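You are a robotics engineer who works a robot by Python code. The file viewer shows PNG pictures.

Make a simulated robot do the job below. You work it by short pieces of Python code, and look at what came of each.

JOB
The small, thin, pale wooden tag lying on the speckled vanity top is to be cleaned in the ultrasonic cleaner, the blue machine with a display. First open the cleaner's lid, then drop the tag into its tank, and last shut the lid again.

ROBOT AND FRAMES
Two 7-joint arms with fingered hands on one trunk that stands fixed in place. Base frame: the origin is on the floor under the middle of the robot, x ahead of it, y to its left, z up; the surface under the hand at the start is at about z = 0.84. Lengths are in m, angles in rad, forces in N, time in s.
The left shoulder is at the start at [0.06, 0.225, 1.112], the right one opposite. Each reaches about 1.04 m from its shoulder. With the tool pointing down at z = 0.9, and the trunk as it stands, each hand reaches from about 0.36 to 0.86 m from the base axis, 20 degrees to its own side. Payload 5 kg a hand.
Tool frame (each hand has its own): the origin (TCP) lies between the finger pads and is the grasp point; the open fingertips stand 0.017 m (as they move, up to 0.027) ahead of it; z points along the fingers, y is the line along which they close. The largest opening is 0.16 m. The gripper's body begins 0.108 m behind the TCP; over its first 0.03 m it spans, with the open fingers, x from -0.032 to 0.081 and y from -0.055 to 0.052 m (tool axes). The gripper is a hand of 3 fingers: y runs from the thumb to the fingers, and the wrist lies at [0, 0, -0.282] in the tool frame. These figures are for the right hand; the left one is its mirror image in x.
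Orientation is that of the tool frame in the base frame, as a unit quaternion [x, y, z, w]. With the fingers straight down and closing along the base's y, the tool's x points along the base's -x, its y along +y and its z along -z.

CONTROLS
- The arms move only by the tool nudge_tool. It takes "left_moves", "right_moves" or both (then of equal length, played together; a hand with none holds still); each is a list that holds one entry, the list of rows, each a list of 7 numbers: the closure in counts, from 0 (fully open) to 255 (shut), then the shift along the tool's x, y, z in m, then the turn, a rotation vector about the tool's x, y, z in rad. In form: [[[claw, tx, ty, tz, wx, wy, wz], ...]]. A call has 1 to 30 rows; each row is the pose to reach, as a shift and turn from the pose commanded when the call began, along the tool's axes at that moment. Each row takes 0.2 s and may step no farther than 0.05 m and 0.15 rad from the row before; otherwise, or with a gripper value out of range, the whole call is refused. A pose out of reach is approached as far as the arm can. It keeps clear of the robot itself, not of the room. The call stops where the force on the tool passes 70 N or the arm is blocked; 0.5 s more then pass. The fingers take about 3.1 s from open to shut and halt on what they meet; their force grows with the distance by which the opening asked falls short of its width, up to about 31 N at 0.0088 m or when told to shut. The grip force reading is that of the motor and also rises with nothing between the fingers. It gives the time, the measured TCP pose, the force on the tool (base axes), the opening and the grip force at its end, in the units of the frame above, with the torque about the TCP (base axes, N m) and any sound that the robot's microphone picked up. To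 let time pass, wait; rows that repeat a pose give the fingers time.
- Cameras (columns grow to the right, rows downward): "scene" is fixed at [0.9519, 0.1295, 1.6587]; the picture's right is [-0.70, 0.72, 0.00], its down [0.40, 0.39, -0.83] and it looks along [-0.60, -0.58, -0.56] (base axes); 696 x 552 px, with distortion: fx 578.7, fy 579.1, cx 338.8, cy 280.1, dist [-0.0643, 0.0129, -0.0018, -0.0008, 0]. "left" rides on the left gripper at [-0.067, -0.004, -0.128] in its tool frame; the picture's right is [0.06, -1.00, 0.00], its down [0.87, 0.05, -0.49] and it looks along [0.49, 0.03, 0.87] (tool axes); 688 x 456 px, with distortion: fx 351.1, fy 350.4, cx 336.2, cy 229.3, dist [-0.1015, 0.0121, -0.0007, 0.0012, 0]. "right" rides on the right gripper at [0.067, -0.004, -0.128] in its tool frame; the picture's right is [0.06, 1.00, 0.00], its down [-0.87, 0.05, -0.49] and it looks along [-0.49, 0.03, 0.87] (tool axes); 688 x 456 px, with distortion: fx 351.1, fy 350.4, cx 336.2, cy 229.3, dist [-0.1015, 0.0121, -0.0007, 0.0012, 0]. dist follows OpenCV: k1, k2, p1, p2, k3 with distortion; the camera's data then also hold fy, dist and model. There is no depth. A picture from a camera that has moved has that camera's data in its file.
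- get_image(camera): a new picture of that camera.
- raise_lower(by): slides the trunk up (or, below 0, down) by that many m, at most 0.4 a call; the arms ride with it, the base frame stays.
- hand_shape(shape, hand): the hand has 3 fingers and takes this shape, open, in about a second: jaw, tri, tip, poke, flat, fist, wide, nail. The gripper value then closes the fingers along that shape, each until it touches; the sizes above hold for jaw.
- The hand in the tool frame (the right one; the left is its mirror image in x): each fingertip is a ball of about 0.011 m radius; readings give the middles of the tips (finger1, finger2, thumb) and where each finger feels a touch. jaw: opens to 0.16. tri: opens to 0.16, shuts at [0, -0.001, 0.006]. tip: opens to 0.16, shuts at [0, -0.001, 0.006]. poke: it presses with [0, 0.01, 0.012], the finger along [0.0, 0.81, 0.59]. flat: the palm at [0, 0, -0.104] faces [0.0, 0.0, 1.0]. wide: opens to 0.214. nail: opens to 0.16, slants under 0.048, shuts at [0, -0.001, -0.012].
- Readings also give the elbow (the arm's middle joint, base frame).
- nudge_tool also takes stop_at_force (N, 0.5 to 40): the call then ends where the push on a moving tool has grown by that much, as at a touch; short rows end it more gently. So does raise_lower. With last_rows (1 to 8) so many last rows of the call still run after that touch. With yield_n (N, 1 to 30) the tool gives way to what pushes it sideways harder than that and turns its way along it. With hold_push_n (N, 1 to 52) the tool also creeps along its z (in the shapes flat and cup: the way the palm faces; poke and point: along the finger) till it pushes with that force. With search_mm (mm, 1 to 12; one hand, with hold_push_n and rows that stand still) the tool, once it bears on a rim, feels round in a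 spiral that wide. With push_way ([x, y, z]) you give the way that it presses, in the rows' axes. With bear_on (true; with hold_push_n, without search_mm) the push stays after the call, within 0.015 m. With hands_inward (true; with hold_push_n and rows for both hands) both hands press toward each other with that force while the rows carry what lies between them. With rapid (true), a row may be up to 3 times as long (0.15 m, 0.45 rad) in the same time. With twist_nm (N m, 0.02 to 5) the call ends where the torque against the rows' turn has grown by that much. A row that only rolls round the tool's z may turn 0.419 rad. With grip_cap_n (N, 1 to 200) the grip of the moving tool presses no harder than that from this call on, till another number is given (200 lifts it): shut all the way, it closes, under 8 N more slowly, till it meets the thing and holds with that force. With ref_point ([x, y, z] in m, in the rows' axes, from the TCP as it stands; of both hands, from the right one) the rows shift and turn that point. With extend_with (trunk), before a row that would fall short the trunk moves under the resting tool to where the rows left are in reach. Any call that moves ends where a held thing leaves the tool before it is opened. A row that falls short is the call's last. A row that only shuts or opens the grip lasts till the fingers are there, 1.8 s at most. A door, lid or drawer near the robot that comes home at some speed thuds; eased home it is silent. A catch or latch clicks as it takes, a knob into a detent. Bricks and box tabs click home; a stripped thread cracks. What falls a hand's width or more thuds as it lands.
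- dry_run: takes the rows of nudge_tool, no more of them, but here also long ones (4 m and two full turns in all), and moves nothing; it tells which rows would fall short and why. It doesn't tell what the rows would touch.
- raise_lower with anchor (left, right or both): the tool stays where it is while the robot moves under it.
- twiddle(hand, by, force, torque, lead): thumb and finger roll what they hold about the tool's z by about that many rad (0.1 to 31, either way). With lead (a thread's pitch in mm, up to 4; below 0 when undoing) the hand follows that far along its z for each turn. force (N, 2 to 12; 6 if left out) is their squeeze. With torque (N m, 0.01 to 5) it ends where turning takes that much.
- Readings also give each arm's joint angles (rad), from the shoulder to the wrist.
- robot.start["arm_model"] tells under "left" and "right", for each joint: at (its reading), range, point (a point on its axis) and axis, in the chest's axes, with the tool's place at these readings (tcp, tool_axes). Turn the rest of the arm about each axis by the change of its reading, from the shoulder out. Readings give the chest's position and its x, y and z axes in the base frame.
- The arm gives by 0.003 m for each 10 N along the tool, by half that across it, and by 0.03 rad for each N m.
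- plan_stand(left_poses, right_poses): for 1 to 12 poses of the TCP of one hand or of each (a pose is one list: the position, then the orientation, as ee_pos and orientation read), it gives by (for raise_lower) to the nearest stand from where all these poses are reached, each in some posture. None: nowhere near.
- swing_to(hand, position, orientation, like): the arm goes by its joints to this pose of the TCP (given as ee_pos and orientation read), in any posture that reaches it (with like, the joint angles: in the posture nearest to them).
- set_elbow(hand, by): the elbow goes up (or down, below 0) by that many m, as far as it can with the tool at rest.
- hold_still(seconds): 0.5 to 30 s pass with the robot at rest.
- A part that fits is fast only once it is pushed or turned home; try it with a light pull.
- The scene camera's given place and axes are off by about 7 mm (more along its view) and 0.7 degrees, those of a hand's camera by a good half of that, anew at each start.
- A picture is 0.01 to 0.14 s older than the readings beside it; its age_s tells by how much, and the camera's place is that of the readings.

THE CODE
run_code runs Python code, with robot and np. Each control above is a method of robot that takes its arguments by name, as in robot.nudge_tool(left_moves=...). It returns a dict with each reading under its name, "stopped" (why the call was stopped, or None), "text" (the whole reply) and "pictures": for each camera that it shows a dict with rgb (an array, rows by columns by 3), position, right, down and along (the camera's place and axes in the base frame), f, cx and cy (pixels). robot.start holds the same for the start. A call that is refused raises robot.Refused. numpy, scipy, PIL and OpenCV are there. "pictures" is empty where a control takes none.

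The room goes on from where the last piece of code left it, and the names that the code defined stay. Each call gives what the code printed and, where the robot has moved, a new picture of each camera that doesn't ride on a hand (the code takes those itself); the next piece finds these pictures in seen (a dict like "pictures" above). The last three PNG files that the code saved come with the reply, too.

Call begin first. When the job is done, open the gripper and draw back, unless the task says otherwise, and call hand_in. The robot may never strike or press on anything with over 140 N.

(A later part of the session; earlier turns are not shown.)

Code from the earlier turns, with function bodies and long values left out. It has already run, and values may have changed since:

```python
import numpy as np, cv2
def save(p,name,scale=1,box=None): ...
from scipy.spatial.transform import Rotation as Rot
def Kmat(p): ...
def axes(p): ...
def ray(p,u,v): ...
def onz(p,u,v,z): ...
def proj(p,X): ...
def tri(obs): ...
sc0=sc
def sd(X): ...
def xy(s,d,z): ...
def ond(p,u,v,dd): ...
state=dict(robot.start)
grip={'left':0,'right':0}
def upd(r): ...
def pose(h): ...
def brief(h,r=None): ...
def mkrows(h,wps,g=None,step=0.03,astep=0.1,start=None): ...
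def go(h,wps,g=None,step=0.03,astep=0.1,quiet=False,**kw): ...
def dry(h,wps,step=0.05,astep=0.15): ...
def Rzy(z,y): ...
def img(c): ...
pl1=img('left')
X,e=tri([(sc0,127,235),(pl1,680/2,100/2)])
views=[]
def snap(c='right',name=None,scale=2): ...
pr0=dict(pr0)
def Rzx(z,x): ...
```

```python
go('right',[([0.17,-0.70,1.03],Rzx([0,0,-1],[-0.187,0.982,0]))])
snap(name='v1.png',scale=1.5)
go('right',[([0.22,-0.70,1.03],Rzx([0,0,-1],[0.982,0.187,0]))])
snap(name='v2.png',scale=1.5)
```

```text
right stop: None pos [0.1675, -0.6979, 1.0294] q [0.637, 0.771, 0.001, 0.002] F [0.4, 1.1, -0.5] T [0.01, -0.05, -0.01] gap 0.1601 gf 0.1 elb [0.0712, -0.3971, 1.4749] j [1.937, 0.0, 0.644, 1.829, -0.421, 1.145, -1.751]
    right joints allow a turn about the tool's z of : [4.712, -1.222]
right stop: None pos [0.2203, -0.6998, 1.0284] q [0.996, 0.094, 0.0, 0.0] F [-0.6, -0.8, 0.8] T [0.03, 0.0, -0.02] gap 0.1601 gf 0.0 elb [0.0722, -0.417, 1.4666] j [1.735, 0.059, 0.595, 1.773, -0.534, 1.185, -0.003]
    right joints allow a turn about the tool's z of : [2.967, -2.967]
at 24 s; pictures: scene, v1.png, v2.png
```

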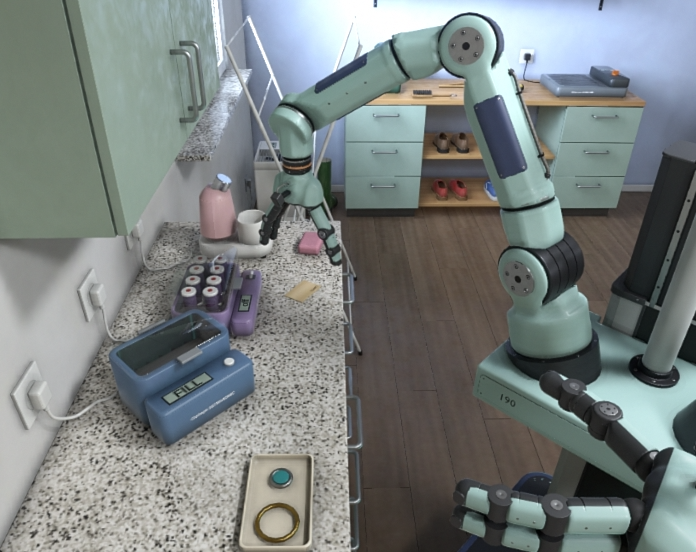

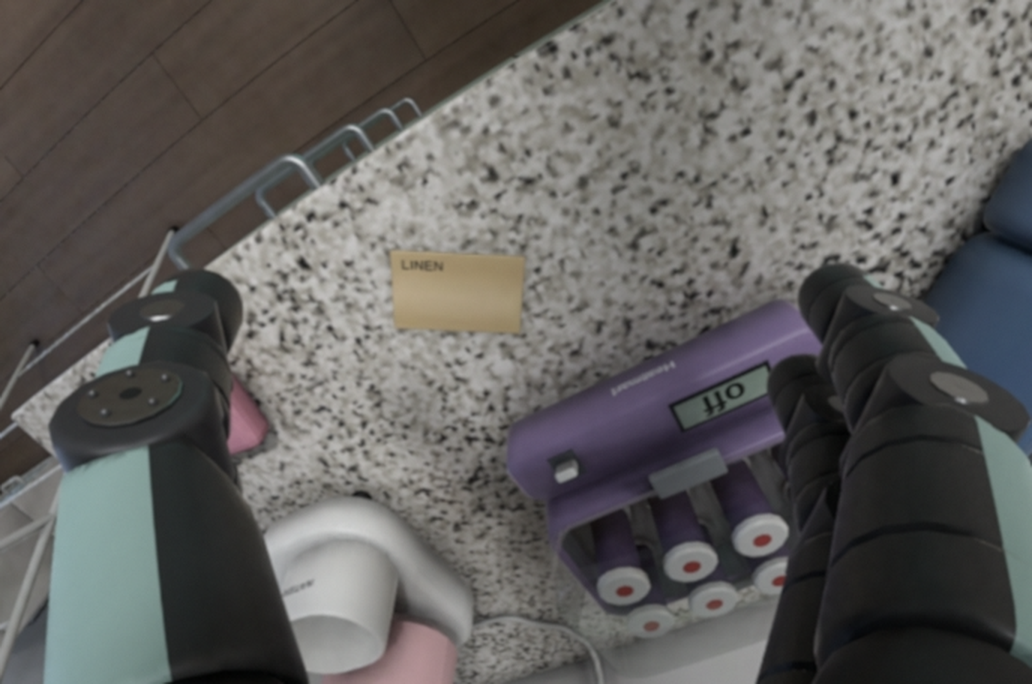

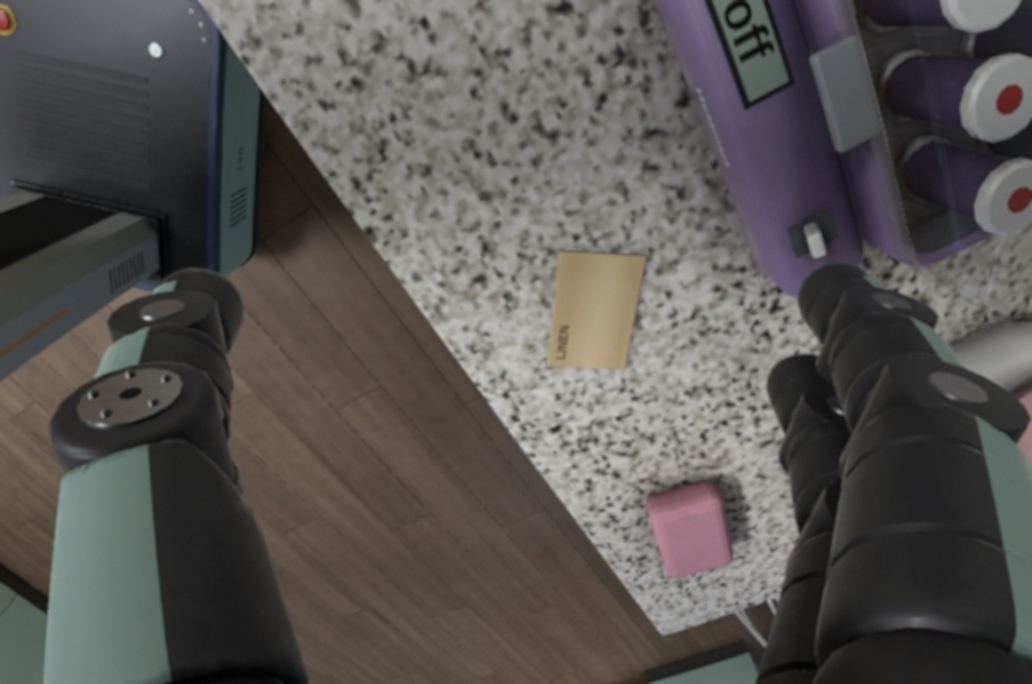

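```python
from scipy.optimize import least_squares
def ortho(p,z=0.84,x0=-0.1,x1=0.9,y0=-1.1,y1=-0.1,res=0.001):
    xs=np.arange(x0,x1,res);ys=np.arange(y0,y1,res)
    X,Y=np.meshgrid(xs,ys);P=np.stack([X,Y,np.full_like(X,z)],-1).reshape(-1,3)
    c=(P-np.array(p['position']))@axes(p)
    n=c[:,:2]/np.maximum(c[:,2:],1e-3); r2=(n**2).sum(1);k1,k2,p1,p2,k3=p['dist']
    f=1+k1*r2+k2*r2**2
    xd=n[:,0]*f+2*p1*n[:,0]*n[:,1]+p2*(r2+2*n[:,0]**2); yd=n[:,1]*f+p1*(r2+2*n[:,1]**2)+2*p2*n[:,0]*n[:,1]
    u=(xd*p['f']+p['cx']);v=(yd*p['fy']+p['cy']); bad=(c[:,2]<0.01)|(r2>3); u[bad]=-10
    return cv2.remap(p['rgb'],u.reshape(X.shape).astype('f4'),v.reshape(X.shape).astype('f4'),cv2.INTER_CUBIC)
sift=cv2.SIFT_create(nfeatures=6000)
allv=views+[dict(sc0,cam='scene')]
feats=[]
for p in allv:
    o=ortho(p);g=cv2.cvtColor(o,cv2.COLOR_RGB2GRAY)
    k,dsc=sift.detectAndCompute(g,None)
    feats.append((np.array([kk.pt for kk in k])*0.001+[-0.1,-1.1],dsc))
pairs=[]
bf=cv2.BFMatcher()
for i in range(len(allv)):
    for j in range(i+1,len(allv)):
        m=bf.knnMatch(feats[i][1],feats[j][1],k=2)
        m=[a for a,b in m if a.distance<0.8*b.distance and np.linalg.norm(feats[i][0][a.queryIdx]-feats[j][0][a.trainIdx])<0.04]
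        if len(m)<15: continue
        A=feats[i][0][[a.queryIdx for a in m]];B=feats[j][0][[a.trainIdx for a in m]]
        H,inl=cv2.findHomography(A*1000,B*1000,cv2.RANSAC,1.2)
        inl=inl[:,0]>0
        if inl.sum()<15: continue
        A=A[inl];B=B[inl]
        print(i,j,len(A),(B-A).mean(0))
        idx=np.random.permutation(len(A))[:80]
        dA=np.c_[A[idx],np.full(len(idx),0.84)];dB=np.c_[B[idx],np.full(len(idx),0.84)]
        pairs.append((i,j,(dA-allv[i]['position'])@axes(allv[i]),(dB-allv[j]['position'])@axes(allv[j])))
def corr(p,x):
    A=axes(p); return np.array(p['position'])+A@x[:3],A@Rot.from_rotvec(x[3:6]).as_matrix()
nv=len(views)
def res(x,pri=True):
    cams=[]
    for i,p in enumerate(allv):
        cams.append(corr(p,x[:6]+x[13+6*i:19+6*i]) if p['cam']=='right' else corr(p,x[6:12]))
    out=[]
    for i,j,a,b in pairs:
        P=[]
        for k,c in((i,a),(j,b)):
            o,A=cams[k];d=c@A.T;P.append(o+d*((x[12]-o[2])/d[:,2:3]))
        out.append(((P[0]-P[1])[:,:2]/0.001).ravel())
    out.append(x[:3]/0.004);out.append(x[3:6]/0.007);out.append(x[6:9]/0.008);out.append(x[9:12]/0.012)
    out.append(x[13:]/np.tile([.0004]*3+[.001]*3,nv))
    return np.concatenate(out)
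x0=np.zeros(13+6*nv);x0[12]=0.84
sol=least_squares(res,x0,loss='soft_l1',x_scale=0.001);xc=sol.x
print(xc[:6],xc[6:12],xc[12],np.sqrt(np.mean(sol.fun**2)));print(xc[13:].reshape(-1,6))
```

```text
0 1 1017 [ 0.0039 -0.002 ]
0 2 604 [ 0.0043 -0.0055]
0 3 704 [0.0014 0.0006]
0 4 347 [-0.0007 -0.0011]
0 5 184 [ 0.0061 -0.0051]
0 7 761 [0.0102 0.0067]
1 2 935 [ 0.0003 -0.0033]
1 3 848 [-0.0025  0.0028]
1 4 634 [-0.0042  0.0019]
1 5 559 [ 0.0015 -0.0024]
1 6 283 [-0.0046 -0.0071]
1 7 977 [0.0068 0.0091]
2 3 604 [-0.0027  0.006 ]
2 4 320 [-0.0044  0.0046]
2 5 199 [0.0018 0.0005]
2 6 92 [-0.0045 -0.0044]
2 7 1114 [0.0048 0.0123]
3 4 265 [-0.0022 -0.0014]
3 5 202 [ 0.0048 -0.0054]
3 7 540 [0.009  0.0057]
4 5 695 [ 0.0051 -0.0048]
4 6 442 [-0.0012 -0.0097]
4 7 363 [0.0141 0.0098]
5 6 687 [-0.0059 -0.0047]
5 7 198 [0.0104 0.0161]
6 7 106 [0.0198 0.023 ]
[-0.0045 -0.0032  0.0008 -0.0026  0.0002 -0.0025] [ 0.      0.0007 -0.0033  0.0105  0.0013  0.    ] 0.8385457114448139 0.26815696419348667
[[-0.0002 -0.0001  0.     -0.      0.0012 -0.0009]
 [ 0.0002 -0.0001 -0.0003  0.0002 -0.0008  0.0024]
 [ 0.0001 -0.0001  0.0005 -0.     -0.0005  0.0004]
 [-0.0001 -0.      0.     -0.0004  0.0005 -0.0004]
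 [ 0.0003  0.0004 -0.0014  0.0002 -0.0004  0.0011]
 [-0.0002  0.0002  0.0002  0.0001 -0.0002 -0.0001]
 [-0.0001 -0.0002  0.0001 -0.0002  0.0004 -0.0019]]
at 24 s; pictures: none, as the robot has not moved
```

```python
def fix(p,i=None):
    q=dict(p)
    if p.get('cam','scene')=='right': x=xc[:6]+(xc[13+6*i:19+6*i] if i is not None else 0)
    elif p.get('cam','scene')=='scene': x=xc[6:12]
    else: return q
    o,A=corr(p,x); q['position']=o;q['right'],q['down'],q['along']=A.T; return q
V=[fix(p,i) for i,p in enumerate(views)]; S=fix(sc0)
ZT=xc[12]
save(V[1],'v1.png',6,(180,260,400,440))
save(V[2],'v2.png',5,(220,260,480,410))
save(V[3],'v3.png',6,(180,210,400,370))
```

```text
at 24 s; pictures: v1.png, v2.png, v3.png
```

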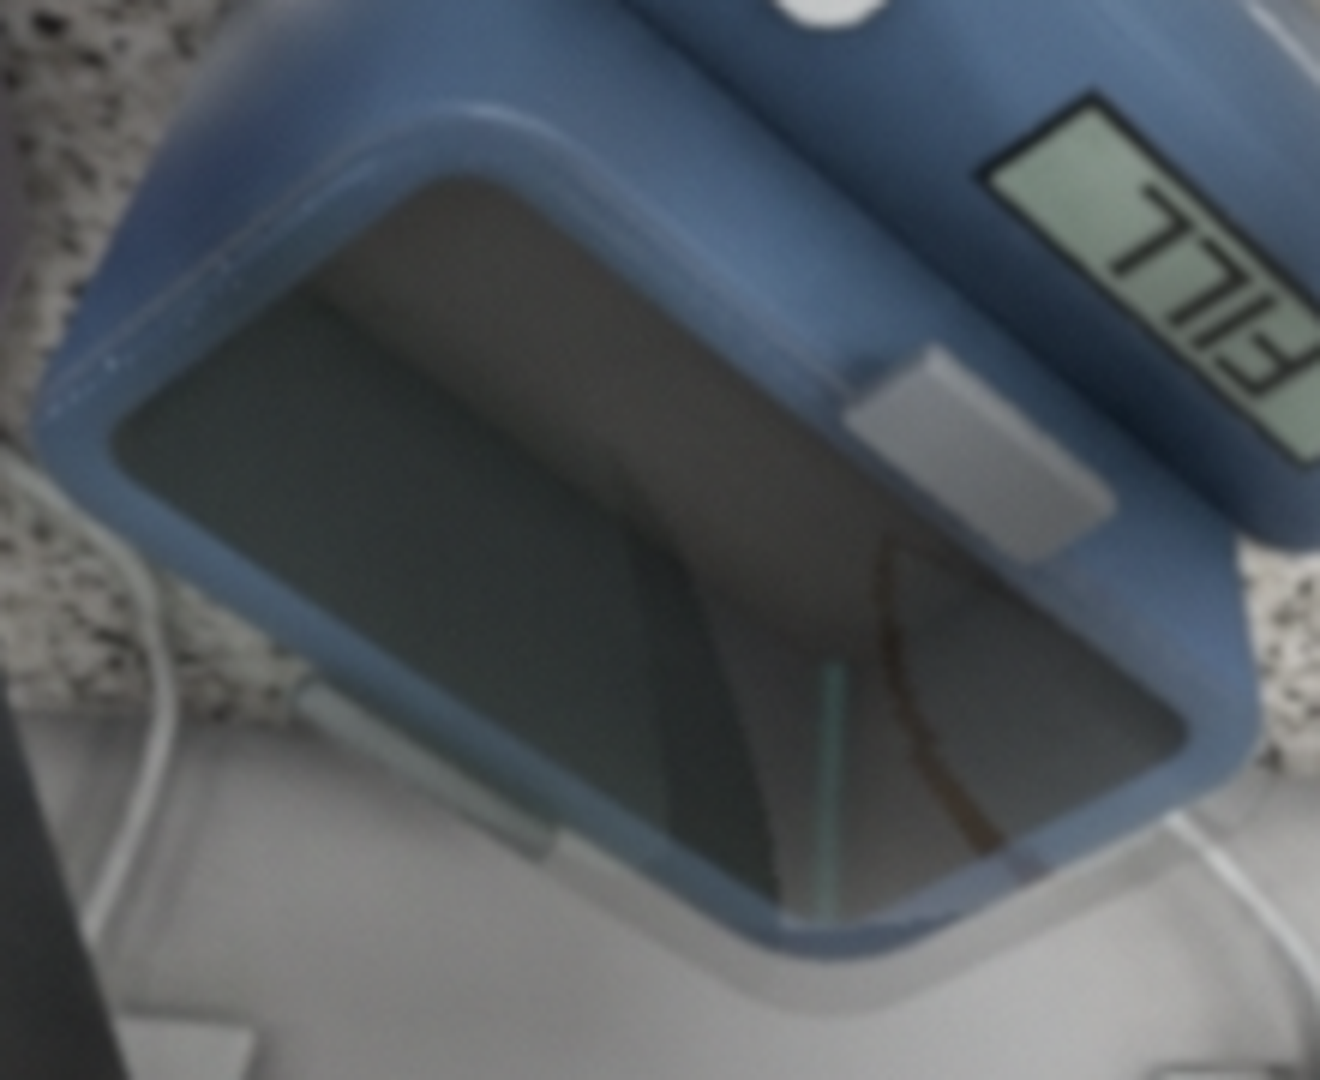

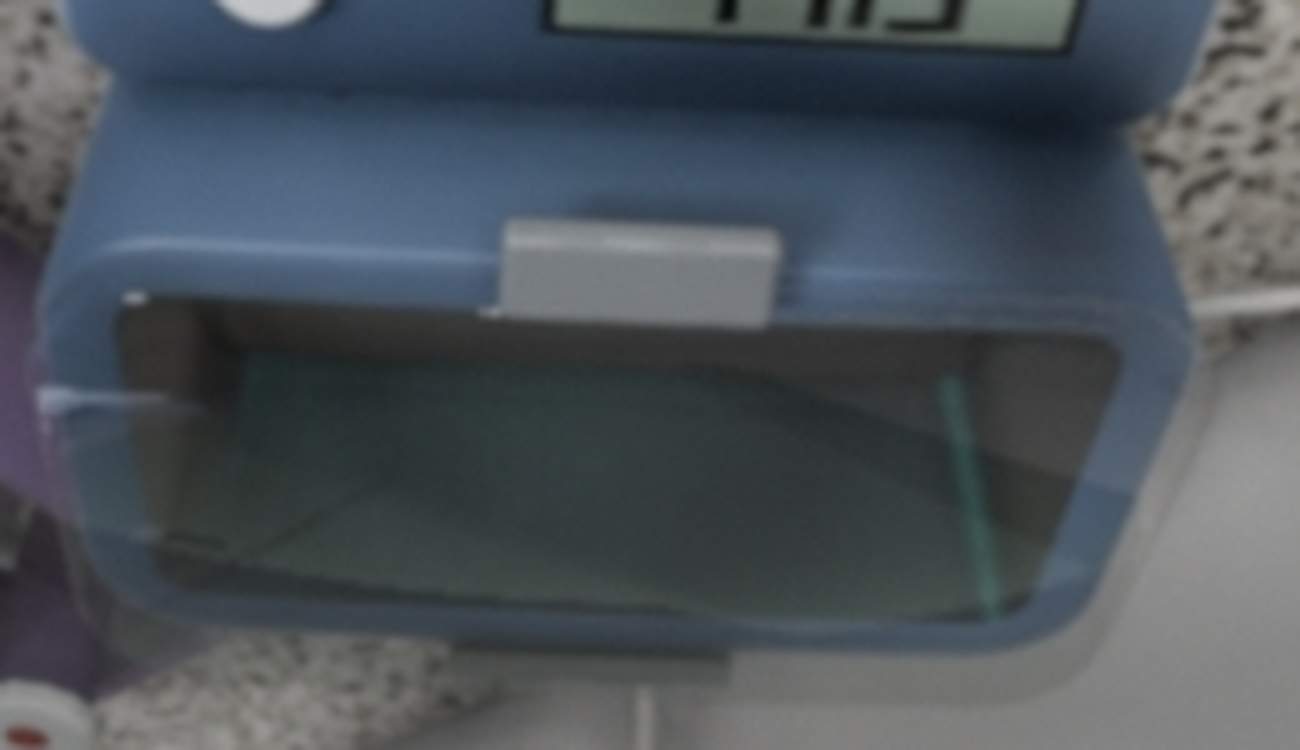

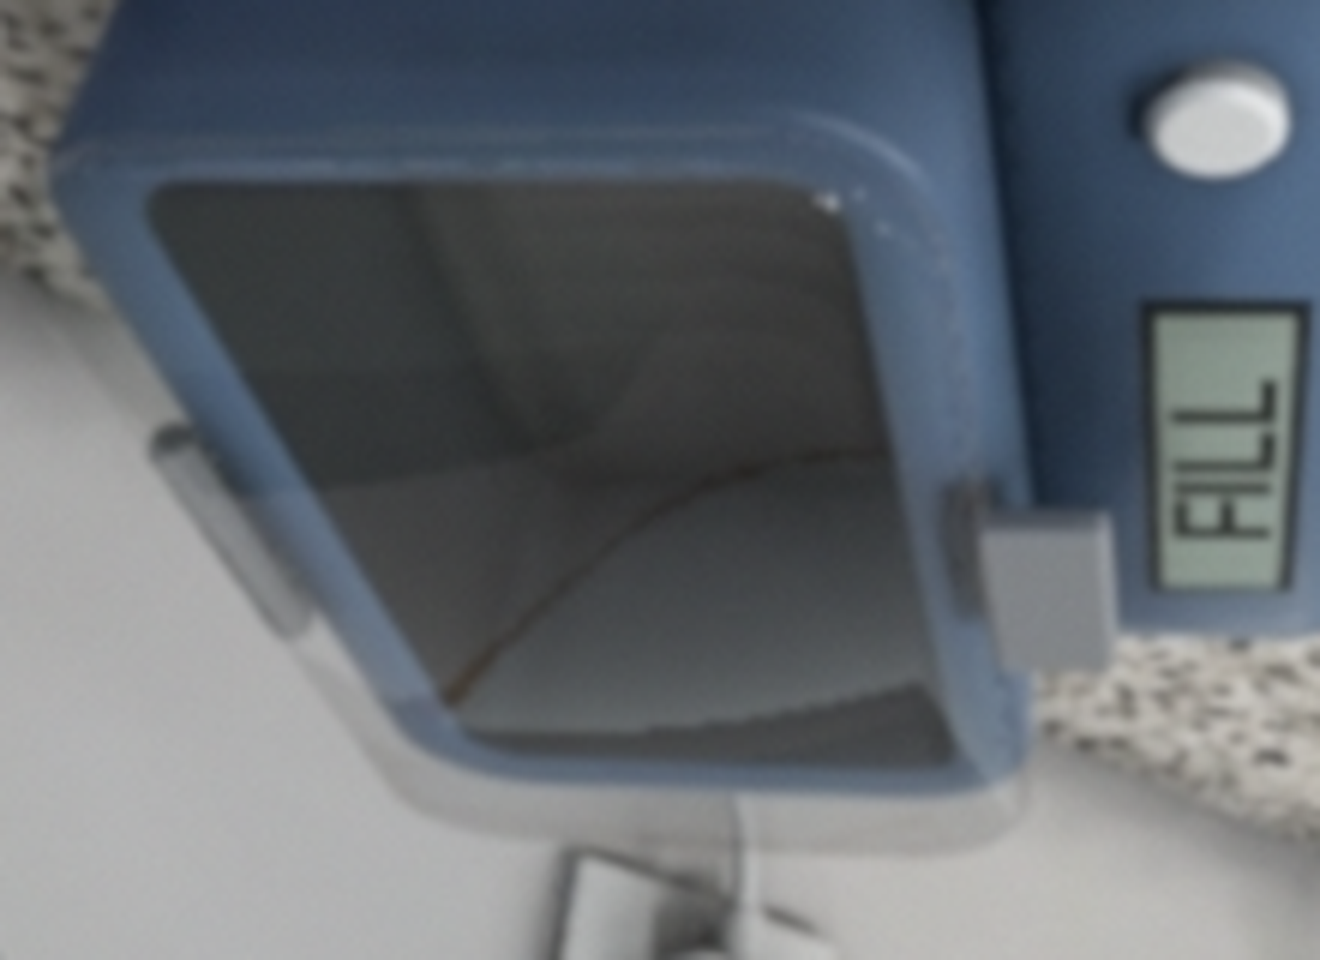

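```python
def a1(u,v): return (V[1],180+u/6-0.5,260+v/6-0.5)
def a2(u,v): return (V[2],220+u/5-0.5,260+v/5-0.5)
def a3(u,v): return (V[3],180+u/6-0.5,210+v/6-0.5)
pts={'tab back -x':[a1(843,420),a2(500,315),a3(980,533)],
'tab back +x':[a1(1028,565),a2(768,327),a3(1005,668)],
'tab front -x top':[a1(932,362),a2(504,243),a3(1110,531)],
'tab front +x top':[a1(1115,513),a2(780,254),a3(1116,668)],
'tab front -x bot':[a1(938,343),a2(508,218),a3(1105,510)],
'hinge -x':[a1(305,692),a2(448,660),a3(172,440)],
'hinge +x':[a1(550,842),a2(732,668),a3(297,622)],
'tank fr -x':[a1(468,150),a2(112,290),a3(840,178)],
'tank fr +x':[a1(1205,738),a2(1128,337),a3(960,770)],
'tank bk -x':[a1(92,445),a2(165,590),a3(133,183)],
'tank bk +x':[a1(815,940),a2(1030,622),a3(478,752)],
'disp bk -x':[a1(975,177),a2(543,32),a3(1140,298)],
'disp bk +x':[a1(1305,473),a2(1072,55),a3(1152,598)],
'button':[(V[1],636/2-.5,510/2-.5),(V[2],546/2-.5,511/2-.5),a3(1220,130)],
}
for k,o in pts.items(): print(k,*tri(o))
# tag
def tagc(p):
    hsv=cv2.cvtColor(p['rgb'],cv2.COLOR_RGB2HSV)
    m=((hsv[...,0]>12)&(hsv[...,0]<26)&(hsv[...,1]>65)&(hsv[...,2]>100)).astype('u1')
    m=cv2.morphologyEx(m,cv2.MORPH_CLOSE,np.ones((3,3),'u1'))
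    cs,_=cv2.findContours(m,cv2.RETR_EXTERNAL,cv2.CHAIN_APPROX_NONE)
    best=None
    for c in cs:
        if cv2.contourArea(c)<300: continue
        P=np.array([onz(p,u,v,ZT+0.001)[:2] for u,v in c[:,0]])
        r=cv2.minAreaRect((P*1000).astype('f4'))
        if 70<max(r[1])<100 and 40<min(r[1])<65: best=r
    return best
for i in (4,5,6): print(tagc(V[i]))
print('cab corner',sd(tri([(S,127,235),(pl1,680/2,100/2)])[0]))
save(V[4],'v1.png',8,(260,25,365,170));save(V[5],'v2.png',8,(250,155,360,235))
```

```text
tab back -x [ 0.5432 -0.6367  0.9693] [0.0002, 0.0002, 0.0003]
tab back +x [ 0.5872 -0.6362  0.9694] [0.0001, 0.0005, 0.0005]
tab front -x top [ 0.543  -0.6182  0.9694] [0.0002, 0.0008, 0.0009]
tab front +x top [ 0.587  -0.6182  0.9693] [0.0001, 0.0006, 0.0006]
tab front -x bot [ 0.5439 -0.6183  0.9647] [0.0005, 0.0003, 0.0003]
hinge -x [ 0.5361 -0.7621  0.9608] [0.0008, 0.0004, 0.0005]
hinge +x [ 0.5967 -0.7625  0.9599] [0.0002, 0.0001, 0.0001]
tank fr -x [ 0.475  -0.6499  0.9575] [0.0003, 0.0003, 0.0001]
tank fr +x [ 0.6546 -0.6499  0.958 ] [0.0004, 0.0001, 0.0005]
tank bk -x [ 0.4758 -0.7453  0.9576] [0.0005, 0.0004, 0.0001]
tank bk +x [ 0.6582 -0.748   0.9562] [0.0023, 0.0012, 0.0014]
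disp bk -x [ 0.5483 -0.614   0.9236] [0.0007, 0.0005, 0.0006]
disp bk +x [ 0.6427 -0.6129  0.9256] [0.0005, 0.0005, 0.0007]
button [ 0.4999 -0.6017  0.9283] [0.0002, 0.0002, 0.0003]
((153.10525512695312, -773.5758056640625), (84.16732025146484, 53.98539352416992), 11.91952133178711)
((153.04742431640625, -773.857421875), (83.37520599365234, 53.304344177246094), 11.646743774414062)
((152.96925354003906, -773.921142578125), (83.5169906616211, 53.89179611206055), 11.79592227935791)
cab corner [0.0256 0.8768 1.261 ]
at 24 s; pictures: v1.png, v2.png
```

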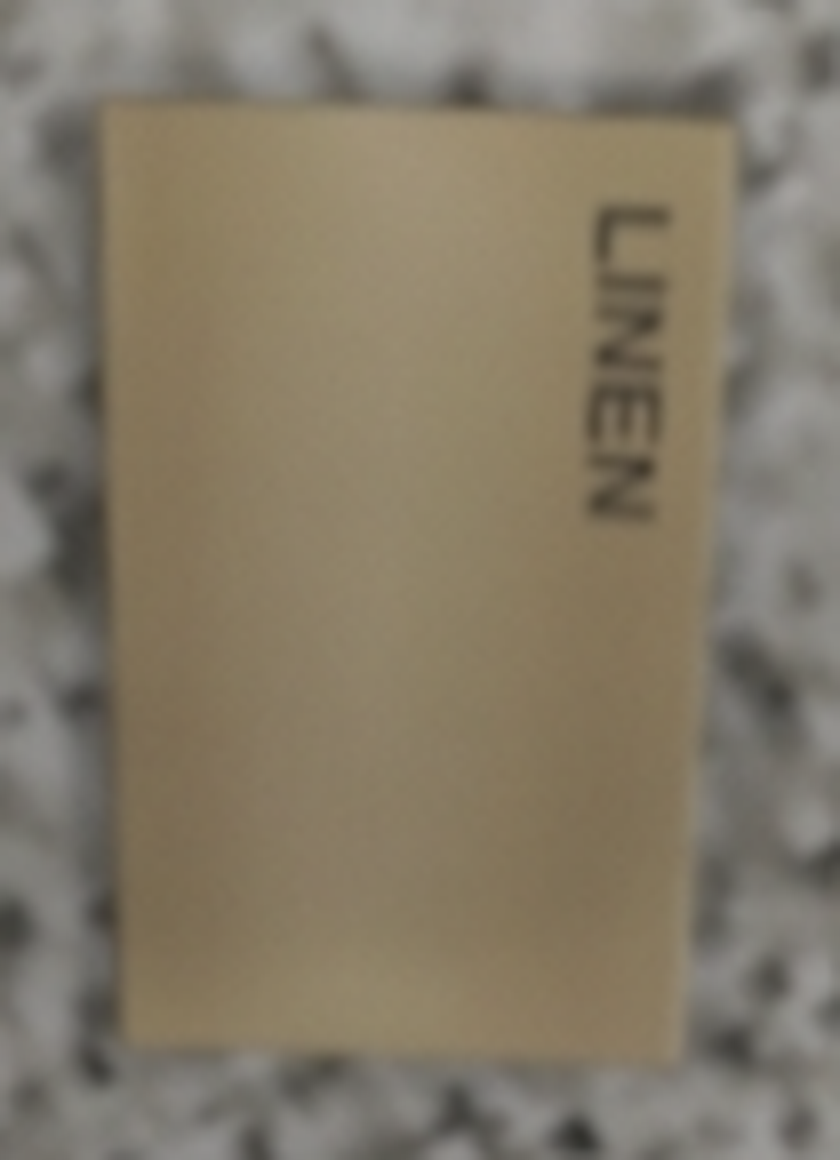

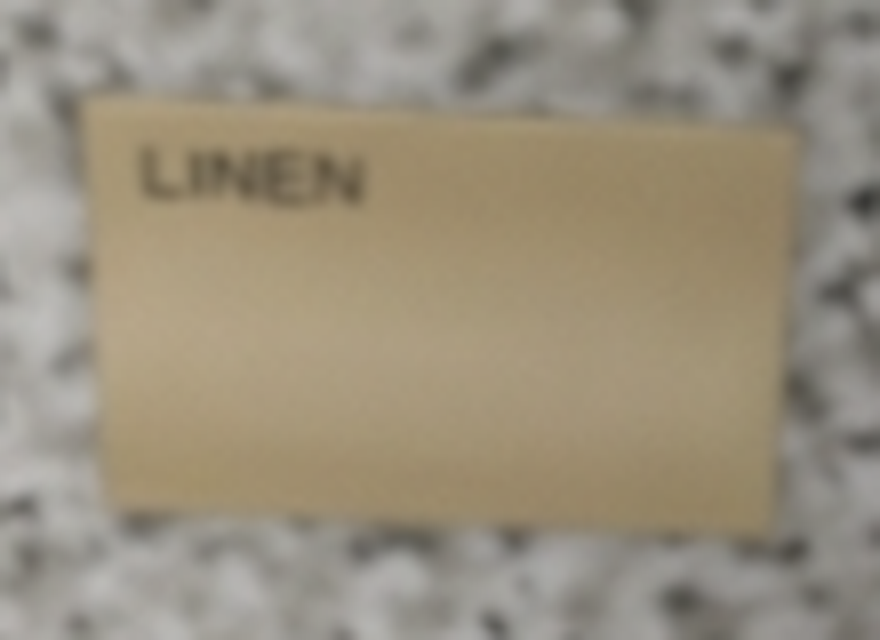

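```python
go('left',[([0.60,0.18,1.30],None)])
def Rp(a,yaw=0):
    a=np.radians(a); return Rot.from_euler('z',yaw,degrees=True)*Rzx([0,-np.cos(a),-np.sin(a)],[1,0,0])
w=[([0.40,-0.52,1.08],Rp(70)),([0.52,-0.50,1.08],Rp(20))]
dry('right',w)
print(robot.plan_stand(right_poses=[list(p)+list(Rp(a).as_quat()) for p,a in (([0.565,-0.62,0.95],15),([0.565,-0.68,1.07],15),([0.565,-0.78,1.09],15))])['text'])
```

```text
left stop: None pos [0.601, 0.1762, 1.2996] q [0.488, 0.537, -0.461, 0.511] F [0.8, -0.3, 0.1] T [0.01, 0.04, 0.02] gap 0.1599 gf 0.1 elb [0.2434, 0.3905, 1.431] j [0.227, 0.391, -0.075, 1.538, 0.517, 1.96, -1.087]
    left joints allow a turn about the tool's z of : [2.094, -4.712]
every row is in reach
right fingertips at the last pose, as now bent (base frame): [[0.534, -0.538, 1.163], [0.504, -0.538, 1.163], [0.52, -0.474, 0.993]]
by: 0.0
at 26 s; pictures: scene
```

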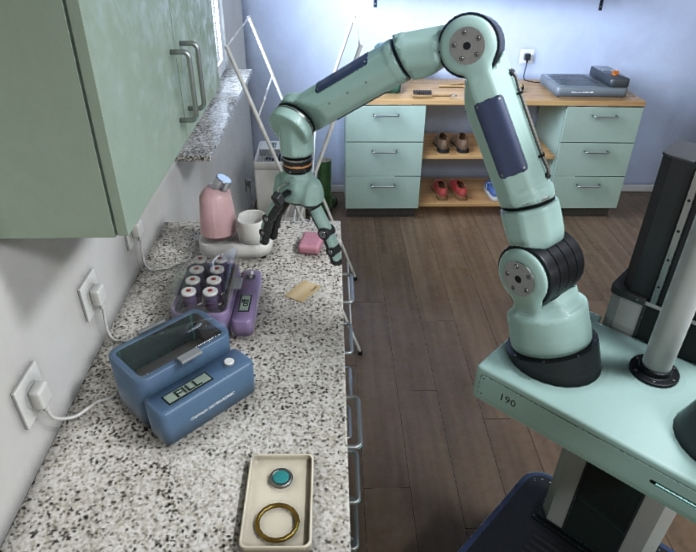

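```python
go('right',w)
def setg(h,g,n=1,**kw):
    grip[h]=g
    r=upd(robot.nudge_tool(**{h+'_moves':[[[g,0,0,0,0,0,0]]*n]},**kw)); return r
r=setg('right',190,3); brief('right',r); print(r['right_fingertips'])
p=img('scene'); save(p,'s1.png',3,(100,200,520,480))
snap(name='v1.png',scale=1.5)
```

```text
right stop: None pos [0.5189, -0.4992, 1.0801] q [0.82, 0.0, 0.001, 0.572] F [0.0, -0.5, -0.1] T [-0.04, -0.05, 0.04] gap 0.1601 gf 0.0 elb [0.3055, -0.0037, 1.3427] j [2.178, -1.208, 1.665, 2.039, -0.836, 0.686, 1.831]
    right joints allow a turn about the tool's z of : [1.571, -5.061]
right stop: None pos [0.5187, -0.4992, 1.0803] q [0.82, 0.0, 0.001, 0.572] F [-0.3, 0.3, 0.0] T [-0.01, -0.03, 0.03] gap 0.0405 gf 0.0 elb [0.3028, -0.0002, 1.34] j [2.176, -1.206, 1.663, 2.04, -0.836, 0.684, 1.833]
    left_mean force : [0.07, 0.05, 0.01]
    right_mean force : [0.0, 0.08, -0.05]
    right joints allow a turn about the tool's z of : [1.571, -5.061]
[[0.0147, 0.0298, 0.0055], [-0.0145, 0.0301, 0.0059], [-0.0004, -0.0321, 0.0054]]
at 33 s; pictures: scene, s1.png, v1.png
```

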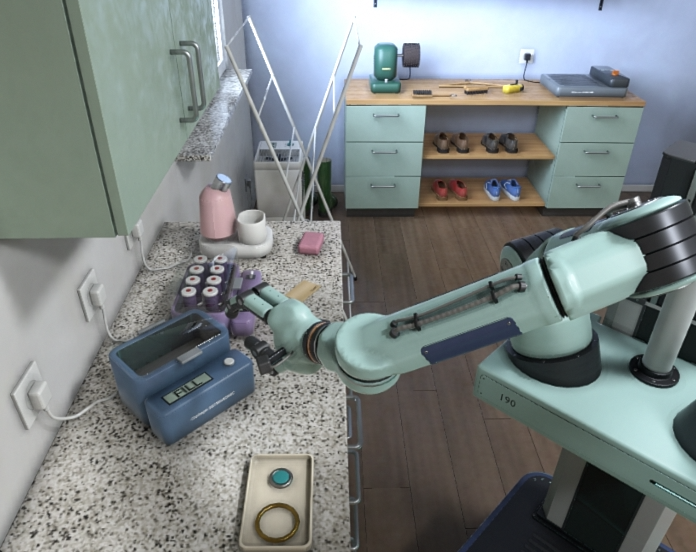

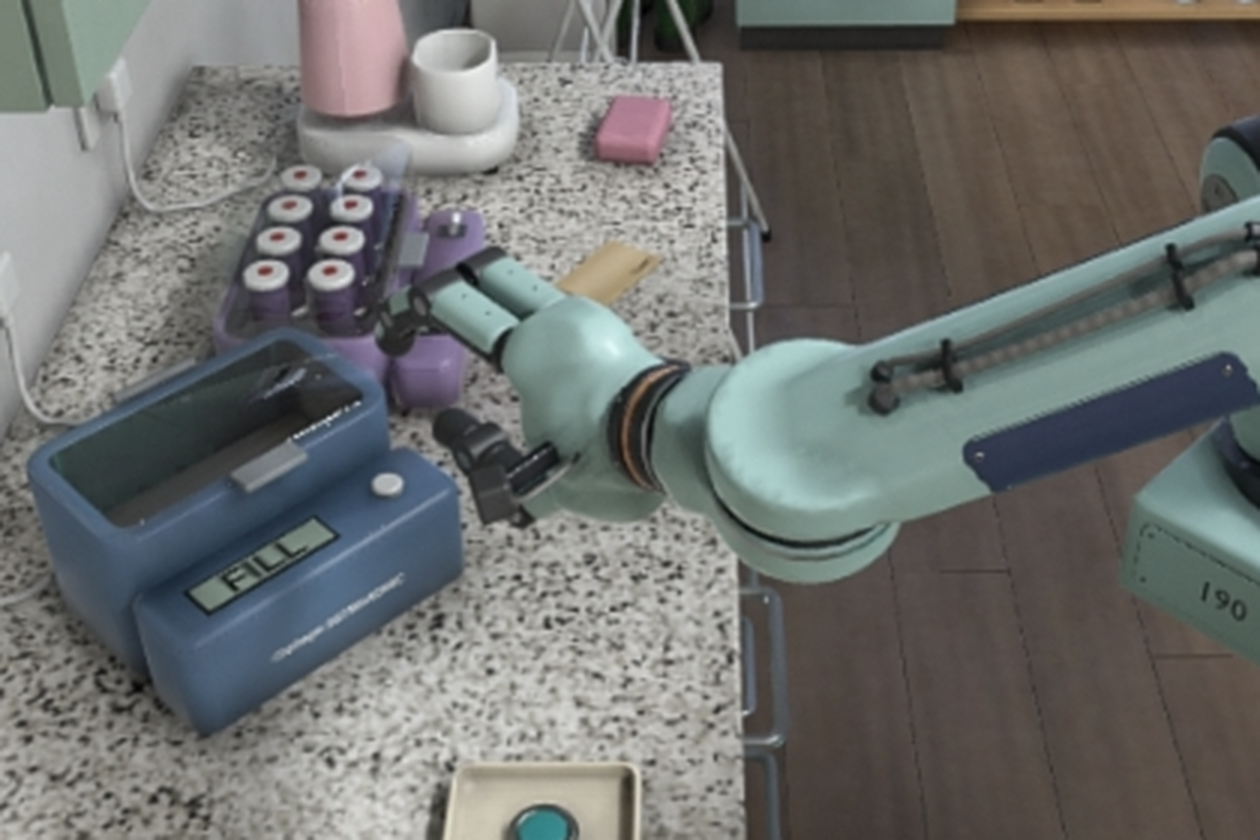

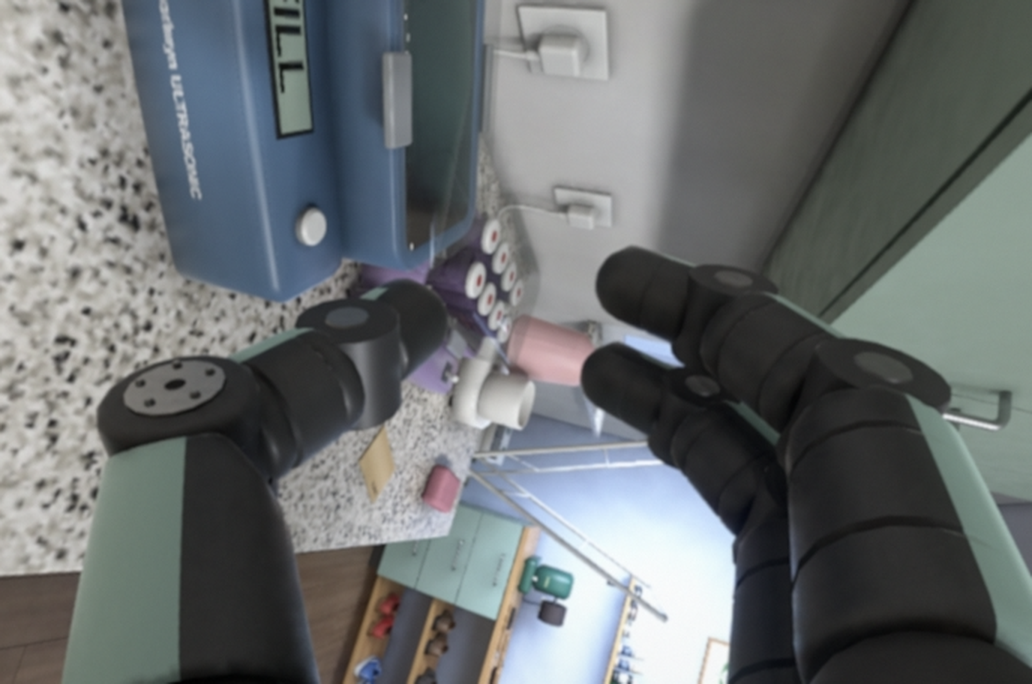

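```python
P=fix(views[-1])
save(P,'v1.png',4,(480,0,688,330))
def totool(p,X):
    t,R=p['tcp']; return R.inv().apply(X-t)
def ontoolx(p,u,v,x):
    o,d=ray(p,u,v);t,R=p['tcp'];o=R.inv().apply(o-t);d=R.inv().apply(d);return o+d*(x-o[0])/d[0]
print('PIP',ontoolx(P,175/1.5,385/1.5,0.014),'DIP',ontoolx(P,347/1.5,317/1.5,0.013),'tip',ontoolx(P,412/1.5,317/1.5,0.0))
print('fPIP',ontoolx(P,882/1.5,367/1.5,0.028),'fDIP',ontoolx(P,733/1.5,278/1.5,0.027),'tip',ontoolx(P,635/1.5,284/1.5,0.015))
print('wall',sd(onz(V[1],900/2,779/2,ZT)),sd(onz(V[1],440/2,762/2,ZT)),sd(onz(V[2],1370/2,428/2,ZT)))
print('edge',sd(onz(V[1],900/2,5/2,ZT)),sd(onz(V[1],1370/2,80/2,ZT)),sd(onz(V[4],850/2,3/2,ZT)),sd(onz(V[4],1030/2,465/2,ZT)))
o,d=ray(S,127,235)
_,r1=ray(P,1030/1.5,128/1.5);oo,r2=ray(P,840/1.5,318/1.5);n=np.cross(r1,r2)
X=o+d*((oo-o)@n)/(d@n);print('corner',X,sd(X))
```

```text
PIP [ 0.014  -0.0646 -0.0492] DIP [ 0.013  -0.0413 -0.017 ] tip [ 0.     -0.0307  0.0101]
fPIP [ 0.028   0.0588 -0.0521] fDIP [ 0.027   0.0472 -0.0126] tip [0.015  0.0309 0.0089]
wall [0.1573 1.0962 0.8385] [-0.2251  1.099   0.8385] [0.2728 1.0997 0.8385]
edge [0.0346 0.5573 0.8385] [0.2873 0.5564 0.8385] [-0.4555  0.5545  0.8385] [-0.2494  0.5563  0.8385]
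corner [ 0.6365 -0.6129  1.2508] [0.0167 0.8835 1.2508]
at 33 s; pictures: v1.png
```

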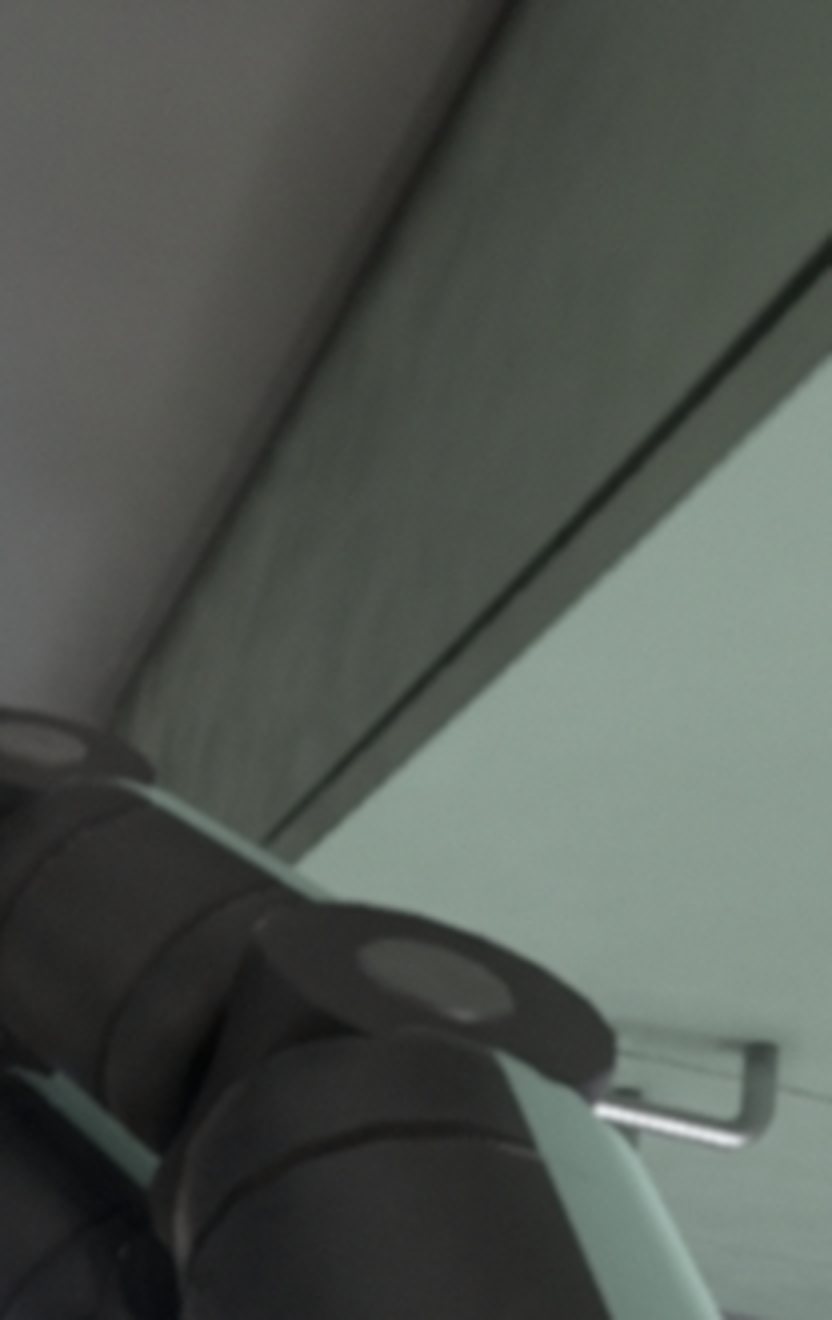

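```python
TT=np.array([0,-0.032,0.0054])
def tp(tip,R): return (np.array(tip)-R.apply(TT),R)
def thumb():
    t,R=pose('right'); return t+R.apply(state['right_fingertips'][2])
go('right',[tp([0.565,-0.53,0.99],Rp(32)),tp([0.565,-0.545,0.95],Rp(32))],step=0.02)
print(thumb())
go('right',[tp([0.565,-0.60,0.947],Rp(32))],step=0.008,stop_at_force=4)
print(thumb())
snap(name='v1.png',scale=1.5)
```

```text
right stop: None pos [0.5402, -0.5203, 1.0562] q [0.844, 0.0, 0.0, 0.536] F [-0.2, -0.2, 0.0] T [0.02, -0.03, 0.01] gap 0.041 gf 0.0 elb [0.3363, -0.0075, 1.3089] j [2.26, -1.292, 1.6, 1.967, -0.456, 0.585, 1.536]
    right hand out of reach, approached as far as the arm can : row 3 (row 3: joint 1 at its end (1 is at the shoulder); short by 0.015 m and 0.035 rad)
    right joints allow a turn about the tool's z of : [1.571, -4.538]
[ 0.5398 -0.5109  1.0244]
right stop: None pos [0.5389, -0.5206, 1.057] q [0.844, 0.0, 0.0, 0.537] F [0.4, -0.6, 0.9] T [0.01, -0.01, -0.01] gap 0.041 gf 0.2 elb [0.338, 0.0021, 1.297] j [2.26, -1.323, 1.571, 1.967, -0.367, 0.572, 1.463]
    right hand out of reach, approached as far as the arm can : row 1 (row 1: joint 1 at its end (1 is at the shoulder); short by 0.007 m and 0.0 rad)
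    right joints allow a turn about the tool's z of : [1.571, -4.538]
[ 0.5385 -0.5112  1.0252]
at 35 s; pictures: scene, v1.png
```

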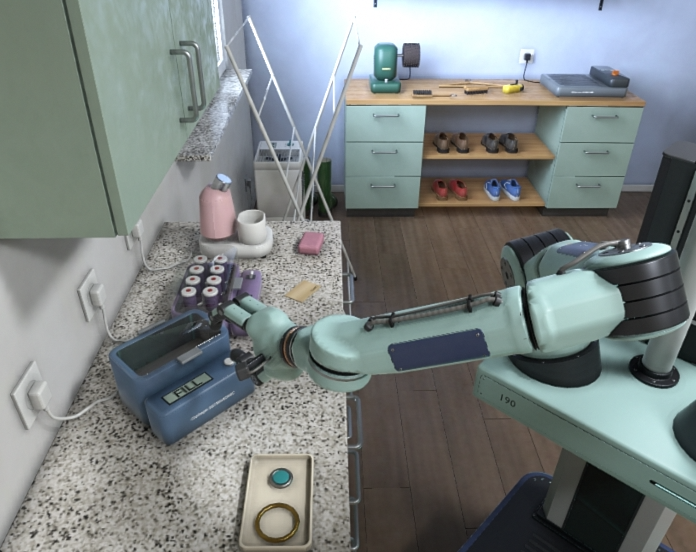

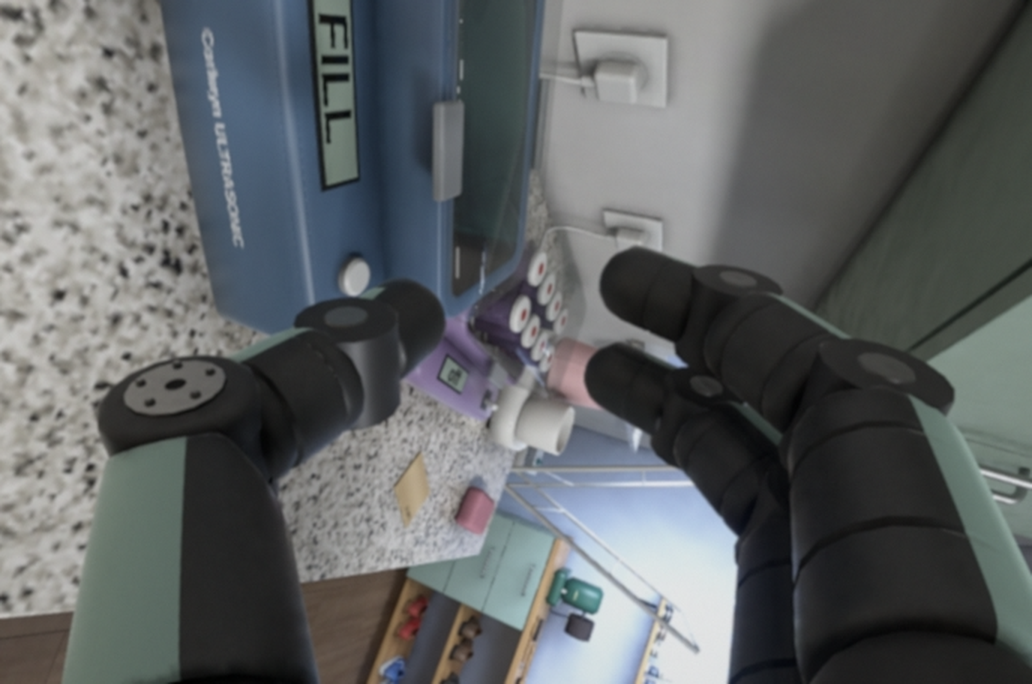

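```python
AM=robot.start['arm_model']
def fk(h,q,chest=None):
    m=AM[h];c=np.array(state['chest position'] if chest is None else chest)
    R=np.eye(3);t=np.zeros(3);pts=[]
    for i in range(7):
        p=np.array(m['point'][i]);a=np.array(m['axis'][i]);a=a/np.linalg.norm(a)
        pts.append(R@p+t+c)
        Ri=Rot.from_rotvec(a*(q[i]-m['at'][i])).as_matrix()
        t=t+R@(p-Ri@p);R=R@Ri
    return R@np.array(m['tcp'])+t+c,Rot.from_matrix(R@np.array(m['tool_axes']).T),np.array(pts)
t,R,pp=fk('right',state['right_joint angles']);print(t,R.as_quat(),pose('right')[0],pp[3],state['chest position'])
def ik(h,p,R,q0,w=0.002,qref=None):
    lo,hi=np.array(AM[h]['range']).T;qref=np.array(q0 if qref is None else qref)
    def f(q):
        t,Rq,_=fk(h,q);return np.r_[t-p,0.3*(R.inv()*Rq).as_rotvec(),w*(q-qref)]
    s=least_squares(f,np.clip(q0,lo+.06,hi-.06),bounds=(lo+.05,hi-.05));return s.x,np.linalg.norm(s.fun[:6])
rng=np.random.default_rng(0)
for yaw in (0,25):
  for q0 in ([0.3,0.3,0,1.8,0.5,1,0],[0,0.8,-0.8,1.8,0.5,1,0],[0.8,0.8,0.8,1.8,-2,1,0],[0,0.8,-0.8,1.8,1.5,-1,0]):
    out=[]
    q=q0
    for tip,a in (([0.565,-0.545,0.95],32),([0.565,-0.623,0.95],32),([0.565,-0.66,1.06],25),([0.565,-0.78,1.09],15)):
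        q,e=ik('right',*tp(tip,Rp(a,yaw)),q);print(yaw,q.round(2),round(e,4),fk('right',q)[2][3].round(2))
    print()
```

```text
[ 0.5399 -0.5194  1.0555] [0.8437 0.     0.0004 0.5368] [ 0.5389 -0.5206  1.057 ] [0.3385 0.0015 1.2982] [0.0008, 0.0009, 1.111]
0 [-0.7   1.51 -1.65  1.87  0.38  0.55  0.86] 0.0 [ 0.39 -0.02  1.21]
0 [-0.54  1.42 -1.63  1.79  0.4   0.44  0.82] 0.0 [ 0.42 -0.09  1.23]
0 [-0.54  1.38 -1.79  1.74  0.31  0.49  0.77] 0.0 [ 0.42 -0.09  1.25]
0 [-0.3   1.4  -1.84  1.59  0.35  0.34  0.83] 0.0 [ 0.45 -0.18  1.21]

0 [-0.69  1.6  -1.72  1.87  0.57  0.62  0.68] 0.0 [ 0.4  -0.01  1.18]
0 [-0.53  1.5  -1.7   1.79  0.6   0.5   0.63] 0.0 [ 0.43 -0.08  1.2 ]
0 [-0.52  1.45 -1.86  1.74  0.51  0.54  0.59] 0.0 [ 0.42 -0.09  1.22]
0 [-0.28  1.45 -1.9   1.59  0.56  0.37  0.64] 0.0 [ 0.45 -0.17  1.19]

0 [ 0.65  0.72  0.66  1.87 -2.48  2.04  1.74] 0.0 [ 0.31 -0.47  1.32]
0 [ 0.78  0.71  0.67  1.79 -2.48  1.89  1.71] 0.0 [ 0.28 -0.49  1.32]
0 [ 0.75  0.56  0.65  1.74 -2.48  1.9   1.55] 0.0 [ 0.25 -0.47  1.37]
0 [ 0.84  0.59  0.57  1.59 -2.63  1.76  1.54] 0.0 [ 0.24 -0.49  1.35]

0 [-0.24  0.69 -0.54  1.87  2.09 -1.2  -0.37] 0.0 [ 0.34 -0.28  1.4 ]
0 [-0.11  0.67 -0.56  1.79  1.99 -1.09 -0.48] 0.0 [ 0.34 -0.32  1.39]
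0 [-0.16  0.54 -0.61  1.74  2.   -1.23 -0.58] 0.0 [ 0.3  -0.32  1.42]
0 [-0.    0.61 -0.67  1.59  1.78 -1.13 -0.58] 0.0 [ 0.32 -0.35  1.39]

25 [-0.69  0.95 -1.29  2.17  1.   -0.36  0.14] 0.0 [ 0.34 -0.13  1.38]
25 [-0.48  0.83 -1.22  2.08  0.85 -0.41  0.16] 0.0 [ 0.35 -0.21  1.39]
25 [-0.63  0.78 -1.45  2.04  0.83 -0.34  0.05] 0.0 [ 0.31 -0.19  1.42]
25 [-0.31  0.69 -1.3   1.89  0.65 -0.56  0.21] 0.0 [ 0.32 -0.28  1.41]

25 [-0.72  1.03 -1.36  2.16  0.8  -0.28  0.36] 0.0 [ 0.35 -0.1   1.37]
25 [-0.51  0.91 -1.29  2.08  0.67 -0.35  0.35] 0.0 [ 0.36 -0.19  1.38]
25 [-0.64  0.85 -1.51  2.04  0.63 -0.28  0.27] 0.0 [ 0.33 -0.17  1.41]
25 [-0.34  0.77 -1.38  1.89  0.53 -0.52  0.38] 0.0 [ 0.34 -0.27  1.4 ]

25 [ 1.    0.67  0.95  2.17 -2.71  1.81  1.69] 0.0 [ 0.23 -0.52  1.32]
25 [ 1.17  0.66  0.99  2.08 -2.71  1.61  1.66] 0.0 [ 0.19 -0.54  1.32]
25 [ 1.26  0.48  1.09  2.04 -2.62  1.52  1.6 ] 0.0 [ 0.16 -0.51  1.37]
25 [ 1.35  0.5   1.    1.89 -2.81  1.33  1.7 ] 0.0 [ 0.14 -0.53  1.36]

25 [-0.28  0.54 -0.64  2.17  1.4  -0.93 -0.23] 0.0 [ 0.29 -0.3   1.43]
25 [-0.12  0.52 -0.66  2.08  1.23 -0.8  -0.28] 0.0 [ 0.29 -0.33  1.42]
25 [-0.2   0.34 -0.71  2.04  1.3  -0.87 -0.49] 0.0 [ 0.23 -0.34  1.46]
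25 [ 0.04  0.4  -0.7   1.89  0.95 -0.83 -0.27] 0.0 [ 0.24 -0.38  1.44]
at 35 s; pictures: none, as the robot has not moved
```

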